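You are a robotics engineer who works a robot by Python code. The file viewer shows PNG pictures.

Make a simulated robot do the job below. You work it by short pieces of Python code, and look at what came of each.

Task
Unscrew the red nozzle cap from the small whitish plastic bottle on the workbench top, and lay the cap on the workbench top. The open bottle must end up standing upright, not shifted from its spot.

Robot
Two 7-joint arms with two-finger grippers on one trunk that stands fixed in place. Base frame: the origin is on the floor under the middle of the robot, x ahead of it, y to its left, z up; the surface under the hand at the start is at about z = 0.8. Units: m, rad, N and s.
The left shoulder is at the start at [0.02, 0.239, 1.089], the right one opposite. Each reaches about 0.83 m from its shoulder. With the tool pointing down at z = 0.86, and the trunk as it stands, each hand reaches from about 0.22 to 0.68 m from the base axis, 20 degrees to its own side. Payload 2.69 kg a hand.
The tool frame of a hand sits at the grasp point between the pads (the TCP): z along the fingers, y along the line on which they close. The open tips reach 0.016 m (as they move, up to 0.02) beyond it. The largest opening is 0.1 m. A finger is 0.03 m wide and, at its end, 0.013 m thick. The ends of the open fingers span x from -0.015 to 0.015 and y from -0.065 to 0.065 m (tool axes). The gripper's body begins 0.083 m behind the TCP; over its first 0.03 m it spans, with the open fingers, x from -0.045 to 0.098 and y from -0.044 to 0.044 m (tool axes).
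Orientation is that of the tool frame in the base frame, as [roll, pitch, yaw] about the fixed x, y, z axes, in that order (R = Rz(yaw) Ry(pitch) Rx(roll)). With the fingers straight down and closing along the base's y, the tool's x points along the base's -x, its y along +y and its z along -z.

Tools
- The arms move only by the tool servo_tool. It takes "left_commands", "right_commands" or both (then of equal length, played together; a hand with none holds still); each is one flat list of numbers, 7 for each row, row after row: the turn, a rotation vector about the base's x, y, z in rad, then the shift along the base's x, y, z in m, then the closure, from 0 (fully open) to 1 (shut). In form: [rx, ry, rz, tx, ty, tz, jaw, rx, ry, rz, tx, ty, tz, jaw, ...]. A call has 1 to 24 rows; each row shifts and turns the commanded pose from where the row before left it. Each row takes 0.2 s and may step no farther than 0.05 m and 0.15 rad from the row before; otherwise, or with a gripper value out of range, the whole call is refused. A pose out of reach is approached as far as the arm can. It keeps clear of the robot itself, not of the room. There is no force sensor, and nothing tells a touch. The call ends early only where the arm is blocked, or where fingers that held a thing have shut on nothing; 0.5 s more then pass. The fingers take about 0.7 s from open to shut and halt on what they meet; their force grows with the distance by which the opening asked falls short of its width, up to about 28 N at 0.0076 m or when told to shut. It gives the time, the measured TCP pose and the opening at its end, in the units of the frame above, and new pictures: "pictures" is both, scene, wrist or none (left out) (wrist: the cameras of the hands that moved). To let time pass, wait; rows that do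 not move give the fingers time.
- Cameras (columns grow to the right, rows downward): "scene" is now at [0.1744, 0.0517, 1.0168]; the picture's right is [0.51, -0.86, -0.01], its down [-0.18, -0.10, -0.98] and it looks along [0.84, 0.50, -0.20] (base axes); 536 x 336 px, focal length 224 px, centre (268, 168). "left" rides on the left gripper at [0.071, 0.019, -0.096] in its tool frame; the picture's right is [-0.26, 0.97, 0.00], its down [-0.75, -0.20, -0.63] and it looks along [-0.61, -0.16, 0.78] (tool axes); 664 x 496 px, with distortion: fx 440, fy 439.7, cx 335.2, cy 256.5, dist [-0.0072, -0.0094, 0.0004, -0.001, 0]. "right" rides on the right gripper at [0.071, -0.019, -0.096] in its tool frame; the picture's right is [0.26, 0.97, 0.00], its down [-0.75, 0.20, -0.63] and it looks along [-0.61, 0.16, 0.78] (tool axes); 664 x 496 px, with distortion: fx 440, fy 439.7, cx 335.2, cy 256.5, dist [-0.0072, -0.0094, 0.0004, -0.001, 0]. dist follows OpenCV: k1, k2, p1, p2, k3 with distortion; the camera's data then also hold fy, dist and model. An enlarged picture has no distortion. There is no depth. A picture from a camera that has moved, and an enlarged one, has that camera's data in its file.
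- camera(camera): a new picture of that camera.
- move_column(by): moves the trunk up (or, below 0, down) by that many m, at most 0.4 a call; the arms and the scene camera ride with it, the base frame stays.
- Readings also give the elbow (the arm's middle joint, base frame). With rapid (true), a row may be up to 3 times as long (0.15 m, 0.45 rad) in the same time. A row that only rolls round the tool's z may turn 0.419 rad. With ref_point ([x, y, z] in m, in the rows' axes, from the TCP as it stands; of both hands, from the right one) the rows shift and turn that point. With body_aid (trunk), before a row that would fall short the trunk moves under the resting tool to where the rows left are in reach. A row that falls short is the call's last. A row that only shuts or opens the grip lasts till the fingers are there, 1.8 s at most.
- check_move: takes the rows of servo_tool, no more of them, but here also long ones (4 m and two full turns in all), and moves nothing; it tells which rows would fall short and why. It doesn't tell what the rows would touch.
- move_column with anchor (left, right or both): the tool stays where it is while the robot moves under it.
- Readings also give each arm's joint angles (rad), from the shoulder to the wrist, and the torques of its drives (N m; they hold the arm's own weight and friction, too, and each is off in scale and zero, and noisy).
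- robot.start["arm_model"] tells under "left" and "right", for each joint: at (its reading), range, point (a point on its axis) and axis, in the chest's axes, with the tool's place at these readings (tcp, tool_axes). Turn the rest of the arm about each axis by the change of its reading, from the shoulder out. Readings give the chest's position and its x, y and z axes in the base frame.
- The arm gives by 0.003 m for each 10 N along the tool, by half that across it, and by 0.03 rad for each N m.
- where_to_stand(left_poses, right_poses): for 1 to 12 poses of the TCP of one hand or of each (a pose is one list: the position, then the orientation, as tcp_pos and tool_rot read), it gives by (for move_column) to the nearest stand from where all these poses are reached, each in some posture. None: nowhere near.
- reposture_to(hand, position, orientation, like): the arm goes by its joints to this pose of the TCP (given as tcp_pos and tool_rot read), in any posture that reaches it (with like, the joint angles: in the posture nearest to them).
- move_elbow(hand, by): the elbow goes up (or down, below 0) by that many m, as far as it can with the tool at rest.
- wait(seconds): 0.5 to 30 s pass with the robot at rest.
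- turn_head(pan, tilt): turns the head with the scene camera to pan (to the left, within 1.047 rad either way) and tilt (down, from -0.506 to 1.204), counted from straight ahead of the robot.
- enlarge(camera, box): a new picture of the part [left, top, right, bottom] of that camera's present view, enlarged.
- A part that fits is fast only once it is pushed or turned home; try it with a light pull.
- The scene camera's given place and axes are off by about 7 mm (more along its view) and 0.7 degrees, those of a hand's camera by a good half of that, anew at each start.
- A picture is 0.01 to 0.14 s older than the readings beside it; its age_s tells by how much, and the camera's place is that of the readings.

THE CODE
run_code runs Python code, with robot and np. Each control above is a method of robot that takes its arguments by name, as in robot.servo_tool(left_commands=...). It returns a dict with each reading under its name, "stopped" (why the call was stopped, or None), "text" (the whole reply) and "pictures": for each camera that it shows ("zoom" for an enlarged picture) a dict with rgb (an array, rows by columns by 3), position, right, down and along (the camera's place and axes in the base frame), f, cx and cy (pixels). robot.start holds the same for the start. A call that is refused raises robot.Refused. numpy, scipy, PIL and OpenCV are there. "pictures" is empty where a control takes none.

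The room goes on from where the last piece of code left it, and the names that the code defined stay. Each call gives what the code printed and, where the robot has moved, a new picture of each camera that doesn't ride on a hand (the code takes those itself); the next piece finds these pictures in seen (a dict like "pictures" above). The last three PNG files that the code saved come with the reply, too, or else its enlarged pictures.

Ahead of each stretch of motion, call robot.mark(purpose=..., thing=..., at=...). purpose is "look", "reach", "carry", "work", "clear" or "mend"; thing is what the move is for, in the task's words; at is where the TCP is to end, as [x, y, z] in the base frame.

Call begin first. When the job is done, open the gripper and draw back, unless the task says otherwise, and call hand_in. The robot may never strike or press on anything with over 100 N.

Request:
begin()

```text
The code runs in /workdir/runs/start0.
clock: 0.0
left_tcp_pos: [0.4649, 0.2303, 1.1479]
left_tool_rot: [3.141, -0.001, 3.139]
left_opening: 0.1002
left_joint angles: [2.84, 0.014, 0.049, 1.457, -0.03, -1.367, 0.047]
left_joint torques: [11.65, 0.01, 1.1, -6.94, -0.08, -0.08, 0.17]
left_elbow: [0.1475, 0.2424, 1.3867]
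right_tcp_pos: [0.4879, -0.158, 1.0718]
right_tool_rot: [-3.139, -0.002, 3.141]
right_opening: 0.1002
right_joint angles: [2.697, -0.038, 0.208, 1.501, -0.065, -1.183, 0.229]
right_joint torques: [14.35, 2.0, -0.37, -4.88, 0.08, -0.02, -0.06]
right_elbow: [0.1855, -0.2184, 1.3681]
trunk travel left (down, up): [-0.315, 0.375]
chest position: [0.0183, -0.0, 1.0889]
chest axes: [[0.9999, -0.0002, -0.0173], [0.0002, 1.0, 0.0], [0.0173, 0.0, 0.9999]]
head pan, tilt: [0.538, 0.188]
at 0 s; pictures: scene
```

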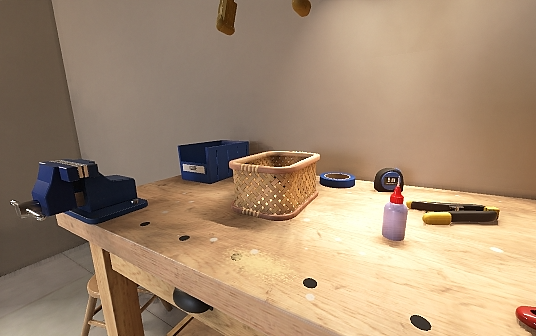

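```python
import json
from PIL import Image
print({k:v for k,v in robot.start.items() if k not in('pictures','text')})
p0=robot.start['pictures']['scene']
print({k:v for k,v in p0.items() if k!='rgb'})
z0=robot.enlarge(camera='scene',box=[350,170,450,250])
print(z0['text'])
z0=z0['pictures']['zoom']
Image.fromarray(z0['rgb']).save('z0.png')
L0=robot.camera(camera='left')['pictures']['left'];R0=robot.camera(camera='right')['pictures']['right']
Image.fromarray(L0['rgb']).save('L0.png');Image.fromarray(R0['rgb']).save('R0.png')
for p in (z0,L0,R0): print({k:v for k,v in p.items() if k!='rgb'})
```

```text
{'stopped': None, 'clock': 0.0, 'left_tcp_pos': [0.4649, 0.2303, 1.1479], 'left_tool_rot': [3.141, -0.001, 3.139], 'left_opening': 0.1002, 'left_joint angles': [2.84, 0.014, 0.049, 1.457, -0.03, -1.367, 0.047], 'left_joint torques': [11.65, 0.01, 1.1, -6.94, -0.08, -0.08, 0.17], 'left_elbow': [0.1475, 0.2424, 1.3867], 'right_tcp_pos': [0.4879, -0.158, 1.0718], 'right_tool_rot': [-3.139, -0.002, 3.141], 'right_opening': 0.1002, 'right_joint angles': [2.697, -0.038, 0.208, 1.501, -0.065, -1.183, 0.229], 'right_joint torques': [14.35, 2.0, -0.37, -4.88, 0.08, -0.02, -0.06], 'right_elbow': [0.1855, -0.2184, 1.3681], 'trunk travel left (down, up)': [-0.315, 0.375], 'chest position': [0.0183, -0.0, 1.0889], 'chest axes': [[0.9999, -0.0002, -0.0173], [0.0002, 1.0, 0.0], [0.0173, 0.0, 0.9999]], 'head pan, tilt': [0.538, 0.188], 'arm_model': {'left': {'at': [2.83913, 0.01396, 0.04835, 1.45787, -0.02897, -1.36589, 0.04643], 'range': [[-1.15192, 2.96706], [-0.40143, 2.56563], [-2.56563, 2.56563], [0.03491, 2.51327], [-2.86234, 2.86234], [-2.00713, 2.00713], [-3.00197, 3.00197]], 'point': [[0.0012, 0.1698, 0.0004], [0.0012, 0.2388, 0.0004], [0.0284, 0.2401, 0.0932], [0.1202, 0.2419,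 0.3015], [0.219, 0.238, 0.3144], [0.4182, 0.2286, 0.2799], [0.4201, 0.2286, 0.2249]], 'axis': [[0.0, -1.0, 0.0], [-0.9596, 0.0, 0.2813], [-0.2813, -0.0139, -0.9595], [0.0424, 0.9987, -0.0269], [-0.9843, 0.0464, 0.1705], [-0.0474, -0.9989, -0.0015], [-0.0337, 0.0001, 0.9994]], 'slides': [False, False, False, False, False, False, False], 'tcp': [0.4251, 0.2286, 0.075], 'tool_axes': [[-0.9994, 0.001, -0.0337], [0.001, 1.0, 0.0], [0.0337, -0.0001, -0.9994]]}, 'right': {'at': [2.69671, -0.03787, 0.20822, 1.50063, -0.06458, -1.18281, 0.22777], 'range': [[-1.15192, 2.96706], [-0.40143, 2.56563], [-2.56563, 2.56563], [0.03491, 2.51327], [-2.86234, 2.86234], [-2.00713, 2.00713], [-3.00197, 3.00197]], 'point': [[0.0012, -0.1698, 0.0004], [0.0012, -0.2388, 0.0004], [0.0413, -0.2352, 0.0884], [0.161, -0.2205, 0.2814], [0.2585, -0.2, 0.2759], [0.4434, -0.1577, 0.2055], [0.4452, -0.1578, 0.1505]], 'axis': [[0.0, -1.0, 0.0], [0.9099, 0.0, -0.4147], [0.4144, 0.0378, 0.9093], [-0.2035, 0.9777, 0.0521], [0.9139, 0.2088, -0.3481], [0.2258, -0.9741, 0.0084], [0.0334, -0.0009, -0.9994]], 'slides': [False, False, False, False, False, False, False], 'tcp': [0.4502, -0.1579, 0.0006], 'tool_axes': [[-0.9994, -0.0001, -0.0334], [-0.0001, 1.0, -0.0009], [0.0334, -0.0009, -0.9994]]}}}
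{'position': array([0.1744, 0.0517, 1.0168]), 'right': array([ 0.5117, -0.8591, -0.0088]), 'down': array([-0.1784, -0.0962, -0.9792]), 'along': array([ 0.8404,  0.5027, -0.2025]), 'f': 224.4, 'cx': 268.0, 'cy': 168.0, 'age_s': 0.094}
4.20 times; it has an f, cx and cy of its own
{'position': array([0.1744, 0.0517, 1.0168]), 'right': array([ 0.5117, -0.8591, -0.0088]), 'down': array([-0.1784, -0.0962, -0.9792]), 'along': array([ 0.8404,  0.5027, -0.2025]), 'f': 942.6, 'cx': -286.4, 'cy': -8.4, 'age_s': 0.094}
{'position': array([0.3945, 0.2477, 1.2439]), 'right': array([ 2.592e-01,  9.659e-01, -3.000e-04]), 'down': array([ 0.7515, -0.2014,  0.6282]), 'along': array([ 0.6067, -0.1631, -0.7781]), 'f': 440.0, 'cx': 335.2, 'cy': 256.5, 'fy': 439.7, 'dist': array([-0.0072, -0.0094,  0.0004, -0.001 ,  0.    ]), 'model': 'radial', 'age_s': 0.098}
{'position': array([ 0.417 , -0.1756,  1.169 ]), 'right': array([-0.259 ,  0.9659, -0.001 ]), 'down': array([0.751 , 0.202 , 0.6286]), 'along': array([ 0.6074,  0.162 , -0.7777]), 'f': 440.0, 'cx': 335.2, 'cy': 256.5, 'fy': 439.7, 'dist': array([-0.0072, -0.0094,  0.0004, -0.001 ,  0.    ]), 'model': 'radial', 'age_s': 0.103}
at 0 s; pictures: z0.png, L0.png, R0.png
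```

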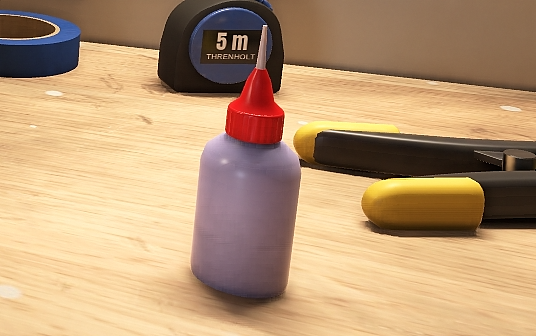

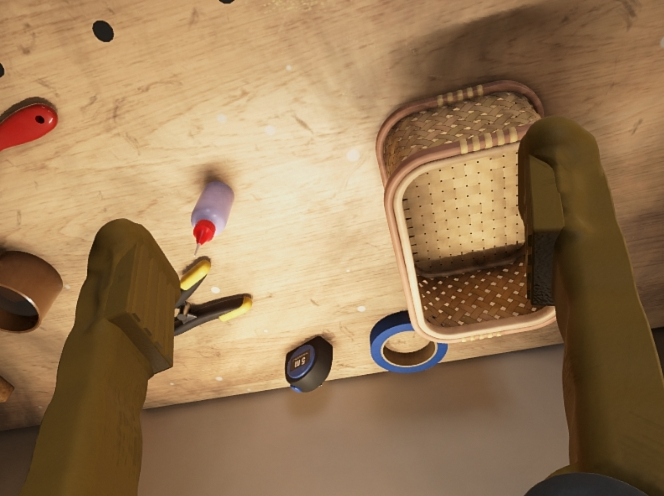

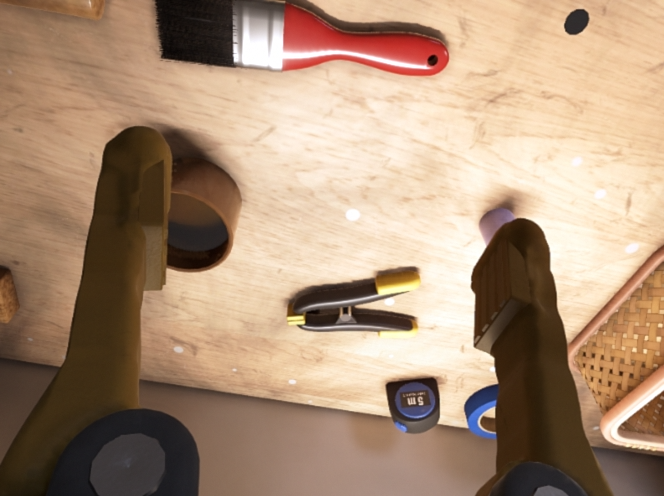

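```python
import cv2
def ray(p,u,v):
    if 'dist' in p:
        K=np.array([[p['f'],0,p['cx']],[0,p['fy'],p['cy']],[0,0,1]])
        x,y=cv2.undistortPoints(np.array([[[u,v]]],float),K,np.array(p['dist']))[0,0]
    else:
        x=(u-p['cx'])/p['f'];y=(v-p['cy'])/p['f']
    d=np.array(p['right'])*x+np.array(p['down'])*y+np.array(p['along'])
    return np.array(p['position']),d/np.linalg.norm(d)
def proj(p,X):
    d=np.array(X)-np.array(p['position'])
    x=d@p['right']/(d@p['along']);y=d@p['down']/(d@p['along'])
    if 'dist' in p:
        k1,k2,p1,p2,k3=p['dist'];r2=x*x+y*y
        s=1+k1*r2+k2*r2*r2
        x,y=x*s+2*p1*x*y+p2*(r2+2*x*x),y*s+p1*(r2+2*y*y)+2*p2*x*y
        return np.array([p['cx']+p['f']*x,p['cy']+p['fy']*y])
    return np.array([p['cx']+p['f']*x,p['cy']+p['f']*y])
def tri(*rays):
    A=np.zeros((3,3));b=np.zeros(3)
    for o,d in rays:
        M=np.eye(3)-np.outer(d,d);A+=M;b+=M@o
    X=np.linalg.solve(A,b)
    return X,[float(np.linalg.norm(np.cross(X-o,d))) for o,d in rays]
def onz(p,u,v,z):
    o,d=ray(p,u,v);return o+d*(z-o[2])/d[2]
def save(p,n): Image.fromarray(p['rgb']).save(n)
def zoom(cam,box,n):
    p=robot.enlarge(camera=cam,box=box)['pictures']['zoom'];save(p,n);return p
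np.set_printoptions(precision=4,suppress=True)
zl=zoom('left',[160,170,280,260],'zl.png')
print(tri(ray(z0,266,26),ray(L0,196,252)))
robot.mark(purpose='look',thing='small whitish plastic bottle',at=[0.4649,0.2303,1.1479])
r=robot.turn_head(pan=0.0,tilt=0.35)
S1=r['pictures']['scene'];print(r['text'])
```

```text
(array([0.6083, 0.0526, 0.9218]), [0.0030902656195447094, 0.0030902656195445372])
clock: 1.4
left_tcp_pos: [0.4652, 0.229, 1.1468]
left_tool_rot: [3.141, -0.001, 3.139]
left_opening: 0.1002
left_joint angles: [2.838, 0.014, 0.049, 1.459, -0.028, -1.365, 0.047]
left_joint torques: [11.53, 0.06, 1.21, -6.96, -0.07, -0.03, 0.15]
left_elbow: [0.1456, 0.2444, 1.3907]
right_tcp_pos: [0.4875, -0.1585, 1.0724]
right_tool_rot: [-3.139, -0.002, 3.141]
right_opening: 0.1002
right_joint angles: [2.695, -0.038, 0.208, 1.501, -0.065, -1.182, 0.227]
right_joint torques: [14.38, 1.93, -0.46, -4.88, 0.08, -0.04, -0.08]
right_elbow: [0.1849, -0.2182, 1.3671]
trunk travel left (down, up): [-0.315, 0.375]
chest position: [0.0183, -0.0, 1.0889]
chest axes: [[0.9999, -0.0002, -0.0173], [0.0002, 1.0, 0.0], [0.0173, 0.0, 0.9999]]
head pan, tilt: [0.0, 0.349]
at 1 s; pictures: scene, zl.png
```

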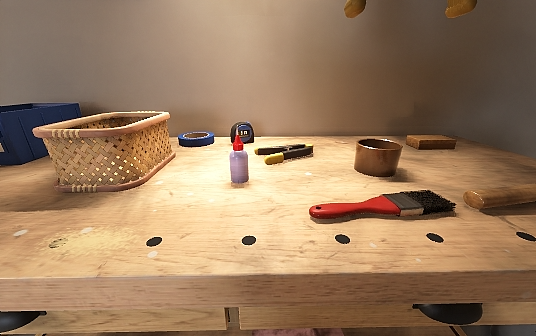

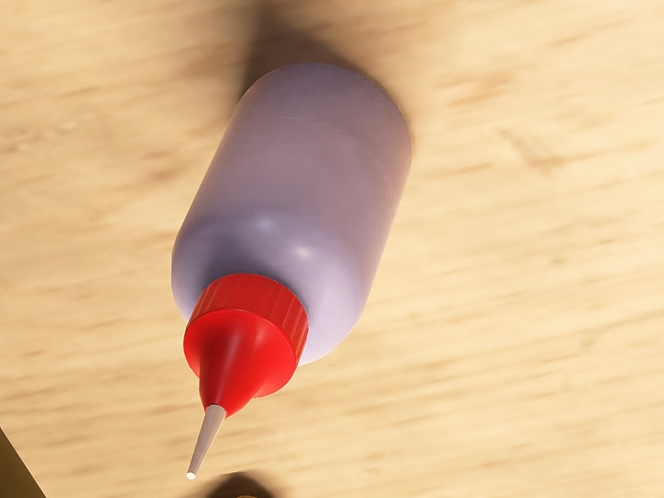

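```python
z1=zoom('scene',[195,130,285,190],'z1.png')
zr=zoom('right',[440,170,560,260],'zr.png')
L1=robot.camera(camera='left')['pictures']['left'];R1=robot.camera(camera='right')['pictures']['right']
print({k:v for k,v in z1.items() if k!='rgb'})
Image.fromarray(S1['rgb']).resize((1608,1008),Image.LANCZOS).save('S1.png')
```

```text
{'position': array([ 0.1881, -0.0001,  1.0003]), 'right': array([-0.0009, -1.    ,  0.    ]), 'down': array([-0.3587,  0.0003, -0.9335]), 'along': array([ 0.9335, -0.0008, -0.3587]), 'f': 1256.9, 'cx': 424.8, 'cy': 212.8, 'age_s': 0.091}
at 1 s; pictures: z1.png, zr.png, S1.png
```

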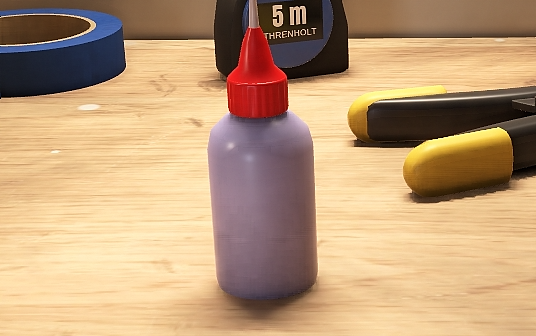

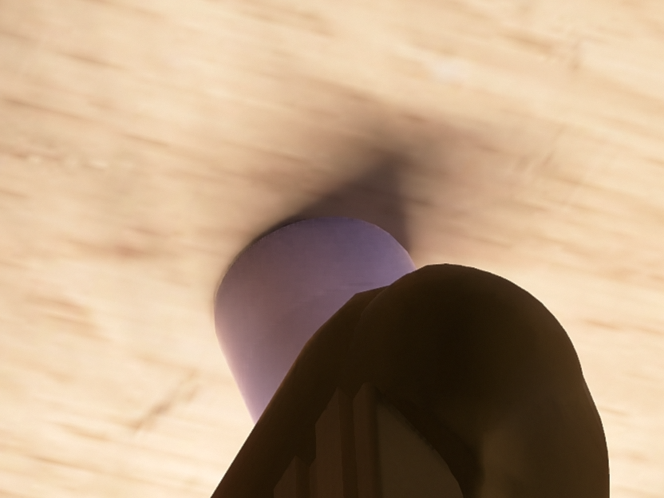

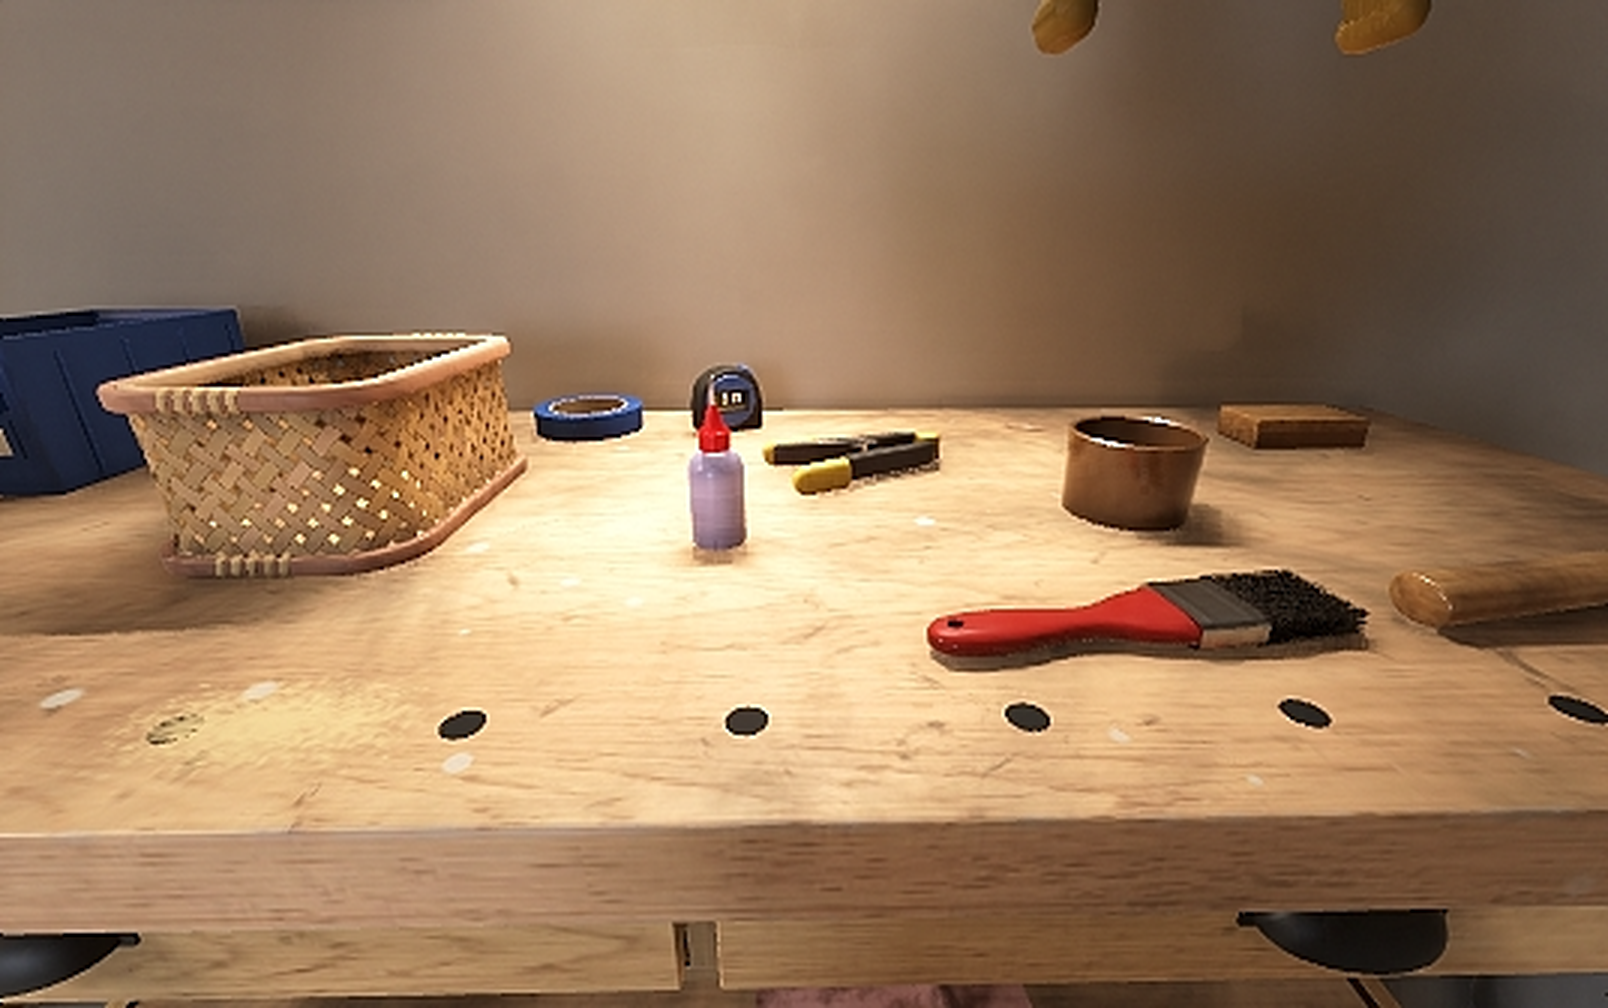

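```python
s=lambda u,v:ray(S1,u/3,v/3)
print('hole',tri(s(747,720),ray(L0,103,31),ray(R0,577,22)),tri(ray(L0,103,31),ray(R0,577,22)))
print('spot',tri(s(924,521),ray(R0,353,214)))
print('spot',tri(s(478,548),ray(L0,352,155),ray(R0,632,248)),tri(ray(L0,352,155),ray(R0,632,248)))
print('spot',tri(s(570,583),ray(L0,269,131),ray(R0,600,194)),tri(ray(L0,269,131),ray(R0,600,194)))
print('spot',tri(s(633,602),ray(L0,222,119),ray(R0,577,161)),tri(ray(L0,222,119),ray(R0,577,161)))
print('tip',tri(ray(z0,266,26),ray(zl,191,476)))
print('cone top',tri(ray(z0,261,68),ray(zl,216,410),ray(z1,254,27)))
print('cap top',tri(ray(z0,256,109),ray(zl,240,353),ray(z1,257,79)))
print('base',tri(ray(z0,238,277),ray(z1,267,281),ray(zl,323,140)))
for z in (0.80,0.81):
  print(z,'base front',onz(z1,267,300,z),onz(z0,236,298,z),onz(zl,345,65,z),onz(zr,270,230,z))
  print('basket base',onz(S1,400/3,570/3,z),onz(S1,527/3,468/3,z),onz(S1,165/3,575/3,z))
  print('brush',onz(S1,928/3,655/3,z),onz(S1,1360/3,640/3,z),'cup',onz(S1,1130/3,530/3,z),'clamp',onz(S1,800/3,495/3,z),'edge',onz(S1,800/3,822/3,z))
print('basket rim',tri(s(507,345),ray(L0,425,335)), tri(s(370,392),ray(L0,398,178)))
```

```text
hole (array([0.4318, 0.0208, 0.8033]), [0.004198018917990179, 0.0050681265382202375, 0.00548764979786754]) (array([0.4318, 0.0182, 0.8014]), [0.0046649486635825235, 0.004664948663582535])
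spot (array([ 0.645 , -0.0931,  0.8088]), [0.004818211648553421, 0.004818211648553391])
spot (array([0.608 , 0.2123, 0.803 ]), [0.010709772683298549, 0.0032166550715947103, 0.008852341772025034]) (array([0.612 , 0.2088, 0.795 ]), [0.0018597349100075876, 0.001859734910007779])
spot (array([0.5591, 0.1351, 0.8032]), [0.009180378678558332, 0.003558987195903724, 0.0074135288762900145]) (array([0.5612, 0.1306, 0.798 ]), [0.002204981420555511, 0.0022049814205553713])
spot (array([0.5348, 0.092 , 0.8032]), [0.007866037643345737, 0.0032480339833160887, 0.006715682114244862]) (array([0.5362, 0.088 , 0.7981]), [0.0022817155942670975, 0.0022817155942672267])
tip (array([0.6113, 0.0512, 0.9222]), [0.0013620594180024457, 0.0013620594180022822])
cone top (array([0.6082, 0.0539, 0.9063]), [0.003740173492189498, 0.0006312444267094704, 0.003495699614585041])
cap top (array([0.6088, 0.0538, 0.8883]), [0.003525491051963531, 0.0006567841306454491, 0.0035047771965934435])
base (array([0.6092, 0.0533, 0.8125]), [0.0034322057063715483, 0.00401997009237957, 0.0011800507998072445])
0.8 base front [0.6179 0.0589 0.8   ] [0.614  0.0498 0.8   ] [0.6013 0.0588 0.8   ] [0.6072 0.0338 0.8   ]
basket base [0.588  0.2665 0.8   ] [0.8063 0.2663 0.8   ] [0.5809 0.4155 0.8   ]
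brush [ 0.4888 -0.0653  0.8   ] [ 0.503  -0.3026  0.8   ] cup [ 0.6545 -0.2462  0.8   ] clamp [0.7309 0.0029 0.8   ] edge [0.3795 0.0012 0.8   ]
0.81 base front [0.5965 0.056  0.81  ] [0.5938 0.0499 0.81  ] [0.5967 0.0631 0.81  ] [0.602 0.028 0.81 ]
basket base [0.568  0.2532 0.81  ] [0.7755 0.253  0.81  ] [0.5613 0.3947 0.81  ]
brush [ 0.4738 -0.062   0.81  ] [ 0.4872 -0.2875  0.81  ] cup [ 0.6312 -0.2339  0.81  ] clamp [0.7038 0.0027 0.81  ] edge [0.3699 0.0012 0.81  ]
basket rim (array([0.7739, 0.2497, 0.9227]), [0.003596256438044374, 0.003596256438044436]) (array([0.5789, 0.2522, 0.9206]), [0.0007535482531353406, 0.0007535482531353907])
at 1 s; pictures: none, as the robot has not moved
```

```python
from scipy.spatial.transform import Rotation as Rot
def rpy(R): return Rot.from_matrix(R).as_euler('xyz').tolist()
def Rm(e): return Rot.from_euler('xyz',e).as_matrix()
for x in (0.59,0.60,0.605,0.61,0.615,0.62):
    print(x,'L',robot.where_to_stand(left_poses=[[x,0.053,0.897,np.pi,0,np.pi]])['text'])
print('R',robot.where_to_stand(right_poses=[[0.61,0.053,0.897,np.pi,0,np.pi]])['text'])
for x in (0.60,0.61,0.615,0.62):
    d=np.array([x,0.053,0.897])-np.array(r['left_tcp_pos'])
    print(x,robot.check_move(left_commands=[0,0,0,*d,0])['text'])
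```

```text
0.59 L by: None
0.6 L by: None
0.605 L by: None
0.61 L by: None
0.615 L by: None
0.62 L by: None
R by: None
0.6 every row is in reach
0.61 every row is in reach
0.615 every row is in reach
0.62 left hand would fall short: row 1 (row 1: the arm is stretched; short by 0.005 m and 0.0 rad; no clear posture reaches the last pose from here; it does with the tool turned by [0.0, -0.262, 0.0] rad about the base axes; with body_aid the robot looks for a place from which the rows are in reach)
at 1 s; pictures: scene
```

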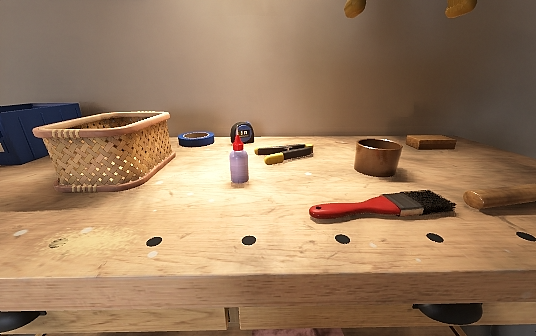

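```python
from scipy.optimize import least_squares
AM=robot.start['arm_model']
def fk(h,q,st,allp=False):
    m=AM[h];R=np.eye(3);t=np.zeros(3);pts=[]
    for i in range(7):
        a=np.array(m['axis'][i]);a/=np.linalg.norm(a);p=np.array(m['point'][i])
        pts.append(R@p+t)
        Ri=Rot.from_rotvec(a*(q[i]-m['at'][i])).as_matrix()
        t=R@(p-Ri@p)+t;R=R@Ri
    C=np.array(st['chest axes']).T;c=np.array(st['chest position'])
    P=C@(R@np.array(m['tcp'])+t)+c;RR=C@R@np.array(m['tool_axes']).T
    if allp: return P,RR,[C@p+c for p in pts]
    return P,RR
st=r
for h in('left','right'):
    P,RR,pts=fk(h,st[h+'_joint angles'],st,True);print(P,rpy(RR),st[h+'_tcp_pos']);print(np.array(pts))
for q4 in (0.035,0.1,0.2,0.3,0.4,0.5,0.6):
    q=list(st['left_joint angles']);q[3]=q4
    _,_,pts=fk('left',q,st,True);print(q4,np.linalg.norm(pts[5]-pts[1]))
d=np.array([0.61,0.053,0.897])-np.array(r['left_tcp_pos'])
for sg in (1,-1):
    rows=[0,0,0,*d,0]+[0,0,sg*0.3,0,0,0,0]*13
    print(robot.check_move(left_commands=rows)['text'])
print(robot.check_move(left_commands=[0,0,0,*d,0]+[0,0,0,0,0,0.01,0]*12)['text'])
```

```text
[0.4447 0.2281 1.1557] [-3.1403517153354303, 0.015002368031152402, 3.1405245526643877] [0.4652, 0.229, 1.1468]
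[[0.0195 0.1698 1.0893]
 [0.0196 0.2388 1.0893]
 [0.0485 0.2401 1.1816]
 [0.1441 0.2419 1.3882]
 [0.2431 0.2379 1.3991]
 [0.4416 0.2283 1.3607]
 [0.4425 0.2282 1.3057]]
[ 0.4685 -0.1581  1.0808] [-3.1401945104973703, 0.01491969111127811, -3.140864734568862] [0.4875, -0.1585, 1.0724]
[[ 0.0195 -0.1698  1.0893]
 [ 0.0195 -0.2388  1.0893]
 [ 0.0612 -0.2352  1.1765]
 [ 0.1846 -0.2205  1.3672]
 [ 0.282  -0.2     1.3598]
 [ 0.4655 -0.1578  1.2858]
 [ 0.4663 -0.1579  1.2308]]
0.035 0.6210115208652084
0.1 0.6222519274096112
0.2 0.6228787447004248
0.3 0.6219511392669034
0.4 0.6194714406867876
0.5 0.6154458766905356
0.6 0.6098845584257919
left hand would fall short: row 11, 12, 13, 14 (row 11: the arm would meet the robot's body; short by 0.0 m and 0.279 rad; another posture of the arm reaches the last pose; with body_aid the robot looks for a place from which the rows are in reach)
left hand would fall short: row 14 (row 14: joint 7 at its end (1 is at the shoulder); short by 0.003 m and 0.314 rad; another posture of the arm reaches the last pose; with body_aid the robot looks for a place from which the rows are in reach)
left hand would fall short: row 10, 11, 12, 13 (row 10: the arm is stretched; short by 0.011 m and 0.0 rad; the last pose is in reach with the trunk moved by 0.05 m; with body_aid the robot looks for a place from which the rows are in reach)
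at 1 s; pictures: scene
```

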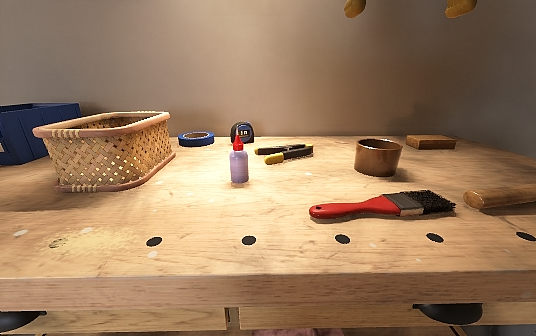

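```python
def Rside(psi,th):
    psi,th=np.radians([psi,th])
    z=np.array([np.cos(th)*np.cos(psi),np.cos(th)*np.sin(psi),-np.sin(th)])
    x=np.array([np.sin(th)*np.cos(psi),np.sin(th)*np.sin(psi),np.cos(th)])
    return np.c_[x,np.cross(z,x),z]
def Rdown(yaw): return Rm([np.pi,0,np.radians(yaw)])
def ease(n,a=0.2):
    t=(np.arange(n)+.5)/n;v=np.minimum(1,np.minimum(t,1-t)/a+0.15) if a>0 else np.ones(n)
    return np.r_[0,np.cumsum(v)/v.sum()]
def rows_from(Ps,Rs,J):
    out=[]
    for i in range(1,len(Ps)):
        out+= [*Rot.from_matrix(Rs[i]@Rs[i-1].T).as_rotvec(),*(Ps[i]-Ps[i-1]),J[i]]
    return [float(x) for x in out]
def path(P0,R0_,P1,R1_,n,j0,j1,ctrl=None,rv=None,a=0.2):
    s=ease(n,a);P0=np.array(P0);P1=np.array(P1)
    if rv is None: rv=Rot.from_matrix(R1_@R0_.T).as_rotvec()
    c=(P0+P1)/2 if ctrl is None else np.array(ctrl)
    Ps=[(1-u)**2*P0+2*u*(1-u)*c+u*u*P1 for u in s]
    Rs=[Rot.from_rotvec(np.array(rv)*u).as_matrix()@R0_ for u in s]
    return rows_from(Ps,Rs,[j0+(j1-j0)*u for u in s])
def mx(rows):
    a=np.array(rows).reshape(-1,7);return np.linalg.norm(a[:,:3],axis=1).max(),np.linalg.norm(a[:,3:6],axis=1).max()
B=np.array([0.61,0.051])
def simik(h,q,rows,st):
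    P,R=fk(h,q,st);q=np.array(q,float);rg=np.array(AM[h]['range']);out=[]
    for w in np.array(rows).reshape(-1,7):
        P=P+w[3:6];R=Rot.from_rotvec(w[:3]).as_matrix()@R;q0=q.copy()
        def f(x):
            p,rr=fk(h,x,st);return np.r_[(p-P)*100,Rot.from_matrix(rr@R.T).as_rotvec()*30,(x-q0)*0.3]
        q=least_squares(f,np.clip(q,rg[:,0]+1e-4,rg[:,1]-1e-4),bounds=(rg[:,0],rg[:,1])).x;out.append(q)
    return out
for psi in (40,55,70):
    Rg=Rside(psi,14);G=np.r_[B,0.843];pre=G-0.075*Rg[:,2]+[0,0,0.015]
    rows=path(r['right_tcp_pos'],Rm(r['right_tool_rot']),pre,Rg,22,0,0)+[0,0,0,*(G-pre),0]
    print(psi,pre,mx(rows[:-7]),robot.check_move(right_commands=rows)['text'])
    qs=simik('right',r['right_joint angles'],rows,r)
    for i in (5,11,17,22): print(qs[i],fk('right',qs[i],r,True)[2][3],fk('right',qs[i],r,True)[2][5])
```

```text
40 [0.5543 0.0042 0.8761] (np.float64(0.13784399092601013), np.float64(0.013990800241601752)) every row is in reach
[ 2.558   0.0662  0.2124  1.5127  0.2357 -1.0523  0.5009] [ 0.2211 -0.254   1.3422] [ 0.4901 -0.195   1.2255]
[ 2.3637  0.3053  0.3689  1.7289  0.6921 -0.562   0.6251] [ 0.2571 -0.3256  1.2913] [ 0.4665 -0.2177  1.107 ]
[1.3258 0.7231 1.5349 1.9046 0.4472 0.3745 0.755 ] [ 0.2726 -0.4301  1.0249] [ 0.4062 -0.1662  0.9808]
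[0.9749 0.3706 1.8263 1.5395 0.0446 0.4722 1.028 ] [ 0.281  -0.3291  0.921 ] [ 0.4391 -0.0758  0.9044]
55 [ 0.5683 -0.0086  0.8761] (np.float64(0.12726642054524906), np.float64(0.013793390777200926)) every row is in reach
[ 2.5187  0.0541  0.2117  1.4373  0.2094 -1.1401  0.4818] [ 0.2309 -0.2501  1.3342] [ 0.5042 -0.1928  1.2268]
[ 2.3129  0.2331  0.309   1.5475  0.6142 -0.824   0.6657] [ 0.2712 -0.3046  1.282 ] [ 0.5039 -0.2253  1.1117]
[ 1.84    0.5706  0.8444  1.7057  1.208  -0.2533  0.2984] [ 0.2977 -0.3944  1.1458] [ 0.4582 -0.2007  0.984 ]
[ 1.6076  0.2783  0.8865  1.4147  2.0038 -0.407  -0.2185] [ 0.3362 -0.3055  1.0823] [ 0.4771 -0.1107  0.9043]
70 [ 0.5851 -0.0174  0.8761] (np.float64(0.11700045391971531), np.float64(0.013839593564944888)) every row is in reach
[ 2.4783  0.0388  0.2127  1.3597  0.183  -1.223   0.4612] [ 0.2407 -0.2451  1.3256] [ 0.5177 -0.1887  1.2279]
[ 2.2312  0.1743  0.2844  1.3383  0.5381 -1.0639  0.6939] [ 0.2887 -0.2866  1.2626] [ 0.5419 -0.2255  1.1155]
[ 1.9517  0.3316  0.5041  1.4255  0.9729 -0.7436  0.6795] [ 0.3164 -0.3304  1.1804] [ 0.5168 -0.2215  0.9868]
[ 1.6476  0.1875  0.7146  1.1926  1.2404 -0.5968  0.5934] [ 0.3406 -0.28    1.0917] [ 0.523  -0.1347  0.9044]
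at 1 s; pictures: scene
```

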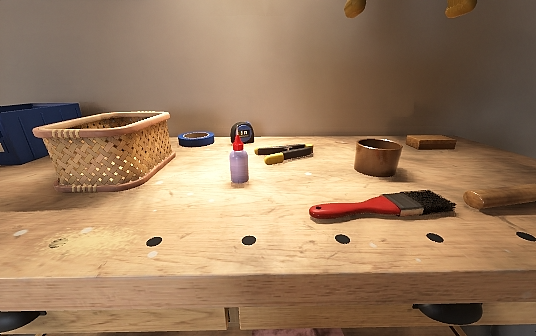

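```python
Rg=Rside(66,14);G=np.r_[B,0.843];pre=G-0.07*Rg[:,2]+[0,0,0.012]
rr=path(r['right_tcp_pos'],Rm(r['right_tool_rot']),pre,Rg,24,0,0,ctrl=[0.53,-0.125,0.95])
Lpre=np.array([0.58,0.07,0.995])
ll=path(r['left_tcp_pos'],Rm(r['left_tool_rot']),Lpre,None,24,0,0.5,rv=[0,0,np.radians(-155)])
print(mx(rr),mx(ll))
c=robot.check_move(left_commands=ll,right_commands=rr)['text'];print(c)
r0=r
if c.startswith('every'):
    robot.mark(purpose='reach',thing='small whitish plastic bottle and its red nozzle cap',at=pre.tolist())
    r=robot.servo_tool(left_commands=ll,right_commands=rr,pictures='both');print(r['text'])
    r2=r;L2,R2,S2=[r['pictures'][k] for k in('left','right','scene')]
    save(L2,'L2.png');save(R2,'R2.png')
```

```text
(np.float64(0.10980821388251677), np.float64(0.013877726082281666)) (np.float64(0.1317496919119098), np.float64(0.012077851382281651))
every row is in reach
clock: 7.6
left_tcp_pos: [0.5766, 0.0698, 0.9956]
left_tool_rot: [-3.139, -0.001, 0.432]
left_opening: 0.0506
left_joint angles: [2.164, -0.01, 0.693, 0.967, -0.578, -1.347, -2.133]
left_joint torques: [18.3, 2.27, 4.35, -6.01, -0.06, -0.06, 0.15]
left_elbow: [0.3024, 0.2175, 1.2532]
right_tcp_pos: [0.5812, -0.0105, 0.8702]
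right_tool_rot: [3.134, -1.326, 1.166]
right_opening: 0.1002
right_joint angles: [1.71, 0.459, 0.813, 1.504, 1.283, -0.483, 0.379]
right_joint torques: [18.52, 0.38, 5.85, -0.39, 0.32, -0.93, -0.11]
right_elbow: [0.3152, -0.364, 1.1083]
left joints allow a turn about the tool's z of: [0.873, -3.665]
right joints allow a turn about the tool's z of: [2.618, -5.236]
trunk travel left (down, up): [-0.315, 0.375]
chest position: [0.0184, -0.0, 1.0889]
chest axes: [[0.9998, -0.0001, -0.0174], [0.0001, 1.0, 0.0], [0.0174, 0.0, 0.9998]]
head pan, tilt: [0.0, 0.349]
at 8 s; pictures: scene, L2.png, R2.png
```

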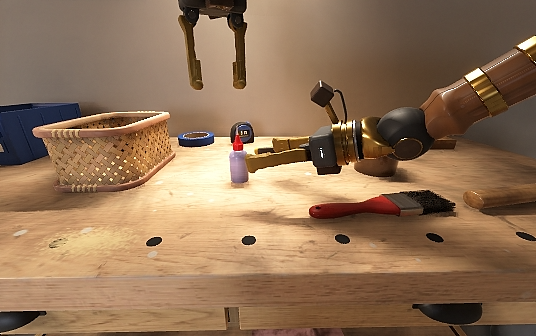

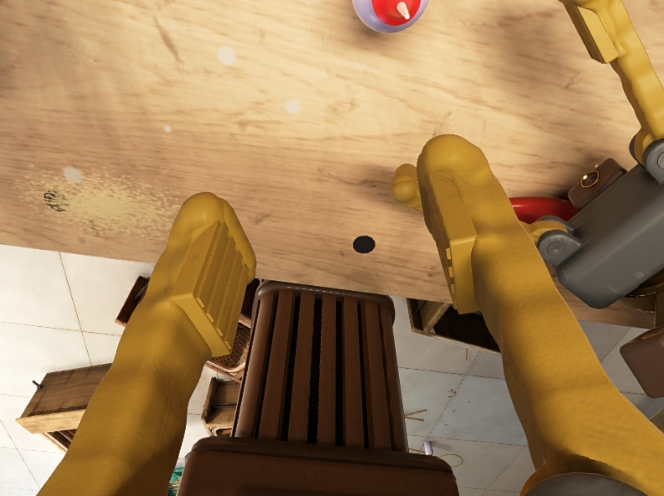

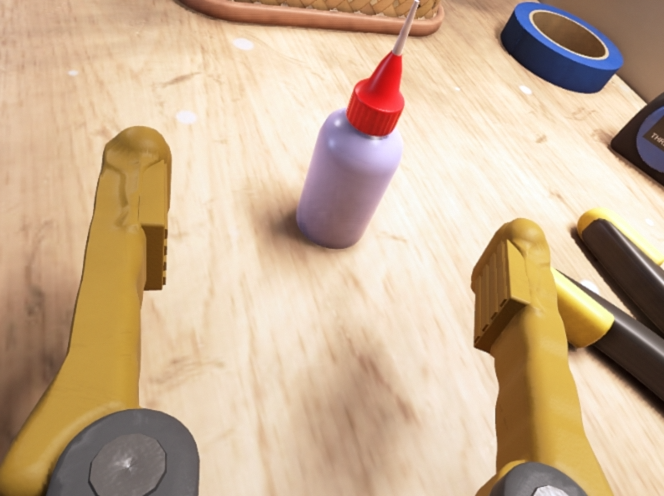

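```python
zr2=zoom('right',[200,0,540,254],'zr2.png')
zl2=zoom('left',[335,0,446,83],'zl2.png')
zs2=zoom('scene',[165,30,275,99],'zs2.png')
for h in('left','right'):
    P,RR,pts=fk(h,r[h+'_joint angles'],r,True);print(P,rpy(RR),r[h+'_tcp_pos'],r[h+'_tool_rot'])
print(pre,rpy(Rg))
for p in (R2,zr2,L2,zl2,S2,zs2): print({k:v for k,v in p.items() if k!='rgb'})
```

```text
[0.5599 0.0694 1.0072] [3.137310656368382, -0.014729822970037887, 0.4312862353654219] [0.5766, 0.0698, 0.9956] [-3.139, -0.001, 0.432]
[ 0.5649 -0.0104  0.8805] [3.0673845268319178, -1.3304915435892446, 1.2287482204815796] [0.5812, -0.0105, 0.8702] [3.134, -1.326, 1.166]
[ 0.5824 -0.011   0.8719] [3.141592653589793, -1.3264502315156905, 1.1519173063162578]
{'position': array([ 0.5328, -0.072 ,  0.963 ]), 'right': array([ 0.9089, -0.3318,  0.2527]), 'down': array([-0.1349, -0.8071, -0.5749]), 'along': array([ 0.3946,  0.4884, -0.7783]), 'f': 440.0, 'cx': 335.2, 'cy': 256.5, 'fy': 439.7, 'dist': array([-0.0072, -0.0094,  0.0004, -0.001 ,  0.    ]), 'model': 'radial', 'age_s': 0.097}
{'position': array([ 0.5328, -0.072 ,  0.963 ]), 'right': array([ 0.9089, -0.3318,  0.2527]), 'down': array([-0.1349, -0.8071, -0.5749]), 'along': array([ 0.3946,  0.4884, -0.7783]), 'f': 853.1, 'cx': 262.9, 'cy': 502.4, 'age_s': 0.097}
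{'position': array([0.6511, 0.0817, 1.0938]), 'right': array([ 0.17  , -0.9854, -0.0026]), 'down': array([-0.7638, -0.1335,  0.6315]), 'along': array([-0.6227, -0.1053, -0.7754]), 'f': 440.0, 'cx': 335.2, 'cy': 256.5, 'fy': 439.7, 'dist': array([-0.0072, -0.0094,  0.0004, -0.001 ,  0.    ]), 'model': 'radial', 'age_s': 0.092}
{'position': array([0.6511, 0.0817, 1.0938]), 'right': array([ 0.17  , -0.9854, -0.0026]), 'down': array([-0.7638, -0.1335,  0.6315]), 'along': array([-0.6227, -0.1053, -0.7754]), 'f': 2603.6, 'cx': 2.4, 'cy': 1527.2, 'age_s': 0.092}
{'position': array([ 0.1882, -0.0001,  1.0003]), 'right': array([-0.0009, -1.    ,  0.    ]), 'down': array([-0.3588,  0.0003, -0.9334]), 'along': array([ 0.9334, -0.0008, -0.3588]), 'f': 224.4, 'cx': 268.0, 'cy': 168.0, 'age_s': 0.088}
{'position': array([ 0.1882, -0.0001,  1.0003]), 'right': array([-0.0009, -1.    ,  0.    ]), 'down': array([-0.3588,  0.0003, -0.9334]), 'along': array([ 0.9334, -0.0008, -0.3588]), 'f': 1092.9, 'cx': 501.7, 'cy': 672.0, 'age_s': 0.088}
at 8 s; pictures: zr2.png, zl2.png, zs2.png
```

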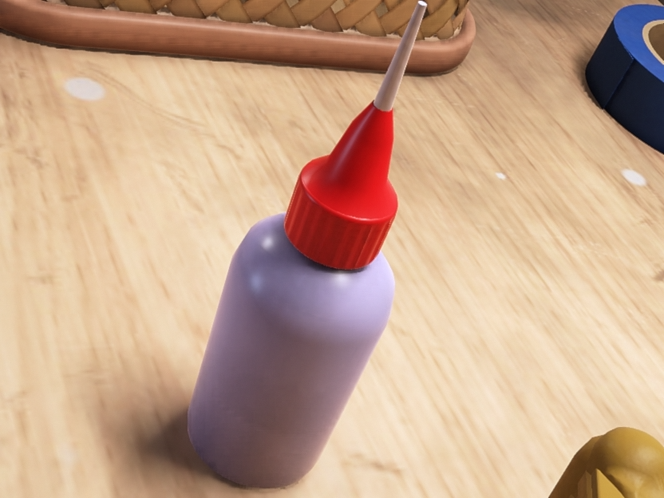

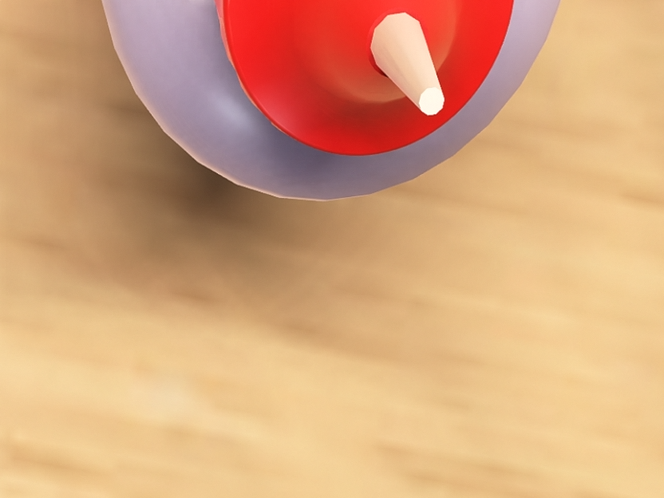

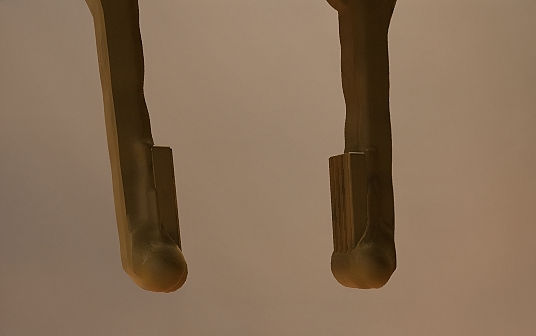

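```python
print('tip',tri(ray(zr2,422,4),ray(zl2,431,101)),tri(ray(zr2,422,4),ray(zl,191,476)),tri(ray(zl2,431,101),ray(zl,191,476)))
print('conetop',tri(ray(zr2,384,104),ray(zl2,397,39)))
def cen(p,u,v,rad,dark=False):
    im=p['rgb'].astype(float);u0,v0=int(round(u)),int(round(v))
    w=im[v0-rad:v0+rad+1,u0-rad:u0+rad+1]
    f=-w.sum(2) if dark else w[...,2]/(w[...,0]+1)
    f=cv2.GaussianBlur(f,(0,0),0.7);bg=np.median(np.r_[f[0],f[-1],f[:,0],f[:,-1]])
    m=np.clip((f-bg)/(f.max()-bg)-0.4,0,0.2);yy,xx=np.mgrid[-rad:rad+1,-rad:rad+1]
    return u0+(m*xx).sum()/m.sum()+.5,v0+(m*yy).sum()/m.sum()+.5
obs=[]
def add(n,cam,g,p,u,v,s=1.0): obs.append((n,cam,g,p,u,v,s))
add('tip','R',2,zr2,422,4,1.5);add('tip','L',2,zl2,431,101,3);add('tip','L',0,zl,191,476,3);add('tip','S',0,z0,266,26,2)
add('cone','R',2,zr2,384,104,2);add('cone','L',2,zl2,397,39,3);add('cone','L',0,zl,216,412,3);add('cone','S',0,z0,261,68,2);add('cone','S',1,z1,254,27,2)
for n,lst in {'hole':[('L',0,L0,103,31,16),('R',0,R0,577,22,18),('L',2,L2,364,244,16),('S',1,S1,249,240,11)],
 'a':[('L',0,L0,352,155,10),('R',0,R0,632,248,10),('R',2,R2,243,44,15)],
 'b':[('L',0,L0,269,131,9),('R',0,R0,600,194,9),('R',2,R2,186,117,15),('L',2,L2,226,56,14)],
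 'c':[('L',0,L0,222,119,9),('R',0,R0,577,161,9),('L',2,L2,292,106,12)],
 'd':[('L',0,L0,289,68,6),('L',2,L2,167,128,7),('R',2,R2,73,73,8),('S',1,S1,155,210.5,4)],
 'e':[('L',0,L0,361,309,7),('R',2,R2,526,91,10)]}.items():
    for cam,g,p,u,v,rad in lst:
        uu,vv=cen(p,u,v,rad,n=='hole');add(n,cam,g,p,uu,vv,0.8);print(n,cam,g,round(uu-u,1),round(vv-v,1))
def corr(p,m,e=np.zeros(6)):
    A=np.c_[p['right'],p['down'],p['along']];q=dict(p)
    q['position']=p['position']+A@m[:3]+e[:3];A=Rot.from_rotvec(e[3:]).as_matrix()@A@Rot.from_rotvec(m[3:]).as_matrix()
    q['right'],q['down'],q['along']=A.T;return q
def BA(obs,extra=None):
    names=sorted({o[0] for o in obs});gs=sorted({(o[1],o[2]) for o in obs})
    X0=np.array([tri(*[ray(o[3],o[4],o[5]) for o in obs if o[0]==n])[0] for n in names])
    def un(x):
        M=dict(zip('LRS',x[:18].reshape(3,6)));E=dict(zip(gs,x[18:18+6*len(gs)].reshape(-1,6)));X=dict(zip(names,x[18+6*len(gs):].reshape(-1,3)));return M,E,X
    def f(x):
        M,E,X=un(x);res=[]
        for n,cam,g,p,u,v,s in obs: res+=list((proj(corr(p,M[cam],E[cam,g]),X[n])-[u,v])/s)
        for k in 'LR': res+=list(M[k]/np.r_[[.0025]*3,[.005]*3])
        res+=list(M['S']/np.r_[.006,.006,.012,[.01]*3])
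        for k in gs: res+=list(E[k]/np.r_[[.0008]*3,[.002]*3])
        zs=np.array([X[n][2] for n in names if len(n)==1 or n=='hole']);res+=list((zs-zs.mean())/0.001)
        res+=list((X['tip']-X['cone'])[:2]/0.0003)
        if extra: res+=list(extra(M,E,X))
        return np.array(res)
    so=least_squares(f,np.r_[np.zeros(18+6*len(gs)),X0.ravel()],x_scale=0.003)
    print('cost',so.cost,'n',len(so.fun)-len(so.x));return un(so.x)
M,E,X=BA(obs)
for d in (M,E,X):
    for k,v in d.items(): print(k,v)
```

```text
tip (array([0.6213, 0.0502, 0.909 ]), [0.0008710746683347071, 0.0008710746683348105]) (array([0.6177, 0.0462, 0.9111]), [0.0002978747521400395, 0.0002978747521401016]) (array([0.6206, 0.0471, 0.9085]), [0.002718001571386291, 0.0027180015713862424])
conetop (array([0.6218, 0.0505, 0.8917]), [0.0009458669607149381, 0.0009458669607150177])
hole L 0 0.2 0.2
hole R 0 -0.3 -0.1
hole L 2 -0.0 0.7
hole S 1 -0.0 0.5
a L 0 1.0 0.3
a R 0 -0.1 0.2
a R 2 0.4 0.3
b L 0 1.3 -0.3
b R 0 0.2 0.3
b R 2 0.7 0.3
b L 2 0.6 -0.5
c L 0 -0.3 -0.2
c R 0 -0.4 0.9
c L 2 0.9 0.7
d L 0 -0.2 -0.2
d L 2 0.6 0.7
d R 2 0.3 -0.1
d S 1 -0.2 -0.0
e L 0 0.6 -0.3
e R 2 -0.5 -0.9
cost 11.749220582177738 n 42
L [ 0.0005  0.0004  0.0061 -0.0004  0.0016 -0.0011]
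R [-0.0007  0.0005 -0.0066 -0.0008  0.0022 -0.0012]
S [ 0.0023  0.004   0.0136 -0.0067  0.0094  0.0086]
('L', 0) [ 0.0004  0.0001 -0.      0.     -0.0007  0.0007]
('L', 2) [-0.0001  0.0002 -0.0005  0.0002 -0.0005 -0.0004]
('R', 0) [-0.0001 -0.0001  0.0003  0.0007 -0.0003  0.0002]
('R', 2) [-0.0002 -0.0002  0.0003  0.0002 -0.0001  0.0005]
('S', 0) [-0.      0.     -0.0001 -0.      0.0002  0.    ]
('S', 1) [ 0.0001 -0.     -0.      0.0001  0.0001 -0.0005]
a [0.6111 0.2109 0.8005]
b [0.5616 0.1344 0.8005]
c [0.5369 0.0906 0.8006]
cone [0.6196 0.0501 0.895 ]
d [0.5071 0.1732 0.8006]
e [0.8442 0.1678 0.8003]
hole [0.4328 0.0202 0.8011]
tip [0.6194 0.05   0.9127]
at 8 s; pictures: none, as the robot has not moved
```

```python
def crop(p,box,k=4,gamma=1.0):
    im=(255*(p['rgb']/255.)**gamma).astype(np.uint8)
    return Image.fromarray(im).crop(box).resize(((box[2]-box[0])*k,(box[3]-box[1])*k),Image.BICUBIC)
def sheet(ims,n):
    W=sum(i.width for i in ims);H=max(i.height for i in ims);o=Image.new('RGB',(W,H));x=0
    for i in ims:o.paste(i,(x,0));x+=i.width
    o.save(n)
sheet([crop(R2,(90,110,190,310)),crop(R2,(460,200,560,400))],'a.png')
sheet([crop(L0,(80,200,200,400),4,0.55),crop(L0,(500,110,620,320),4,0.55)],'b.png')
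sheet([crop(L2,(150,180,270,380)),crop(L2,(400,125,520,325))],'c.png')
def f(x):
    res=[]
    for s_ in (r0,r2):
        for h in('left','right'):
            stt={'chest axes':Rot.from_rotvec(x[3:]).as_matrix().T,'chest position':x[:3]}
            P,RR=fk(h,s_[h+'_joint angles'],stt)
            res+=list(P-s_[h+'_tcp_pos'])+list(0.3*Rot.from_matrix(RR@Rm(s_[h+'_tool_rot']).T).as_rotvec())
    return res
so=least_squares(f,[0.02,0,1.089,0,0.017,0]);print(so.x,so.fun.reshape(-1,6))
STT={'chest axes':Rot.from_rotvec(so.x[3:]).as_matrix().T,'chest position':so.x[:3]}
u=np.array([0.6195-0.03,0.05-0.239,0]);u/=np.linalg.norm(u);lax=np.cross(u,[0,0,1])
for lean in (0,1,1.5,2,3):
  for x in (0.6195,0.63):
    Rt=Rot.from_rotvec(lax*np.radians(lean)).as_matrix()@Rdown(-15)
    rv=Rot.from_matrix(Rt@Rm(r['left_tool_rot']).T).as_rotvec()
    print(lean,x,Rt[:,2],robot.check_move(left_commands=[*rv,*(np.array([x,0.05,0.882])-r['left_tcp_pos']),0.5])['text'][:110])
```

```text
[ 0.0375  0.0003  1.0871 -0.0001  0.0336 -0.0002] [[-0.0003 -0.0007  0.0001 -0.0006  0.0001  0.0004]
 [-0.      0.0006 -0.0007  0.0003 -0.0002  0.0004]
 [ 0.001  -0.0003  0.001  -0.0002  0.0003 -0.0003]
 [-0.0006  0.0003 -0.0004 -0.0005 -0.0001 -0.0006]]
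0 0.6195 [-0. -0. -1.] left hand would fall short: row 1 (row 1: the arm is stretched; short by 0.012 m and 0.052 rad; no clear postu
0 0.63 [-0. -0. -1.] left hand would fall short: row 1 (row 1: the arm is stretched; short by 0.034 m and 0.192 rad; no clear postu
1 0.6195 [ 0.0166 -0.0053 -0.9998] every row is in reach
1 0.63 [ 0.0166 -0.0053 -0.9998] left hand would fall short: row 1 (row 1: the arm is stretched; short by 0.027 m and 0.14 rad; no clear postur
1.5 0.6195 [ 0.0249 -0.008  -0.9997] every row is in reach
1.5 0.63 [ 0.0249 -0.008  -0.9997] left hand would fall short: row 1 (row 1: the arm is stretched; short by 0.024 m and 0.122 rad; no clear postu
2 0.6195 [ 0.0332 -0.0107 -0.9994] every row is in reach
2 0.63 [ 0.0332 -0.0107 -0.9994] left hand would fall short: row 1 (row 1: joint 7 at its end (1 is at the shoulder); short by 0.019 m and 0.08
3 0.6195 [ 0.0498 -0.016  -0.9986] every row is in reach
3 0.63 [ 0.0498 -0.016  -0.9986] left hand would fall short: row 1 (row 1: joint 7 at its end (1 is at the shoulder); short by 0.008 m and 0.03
at 8 s; pictures: scene, a.png, b.png, c.png
```

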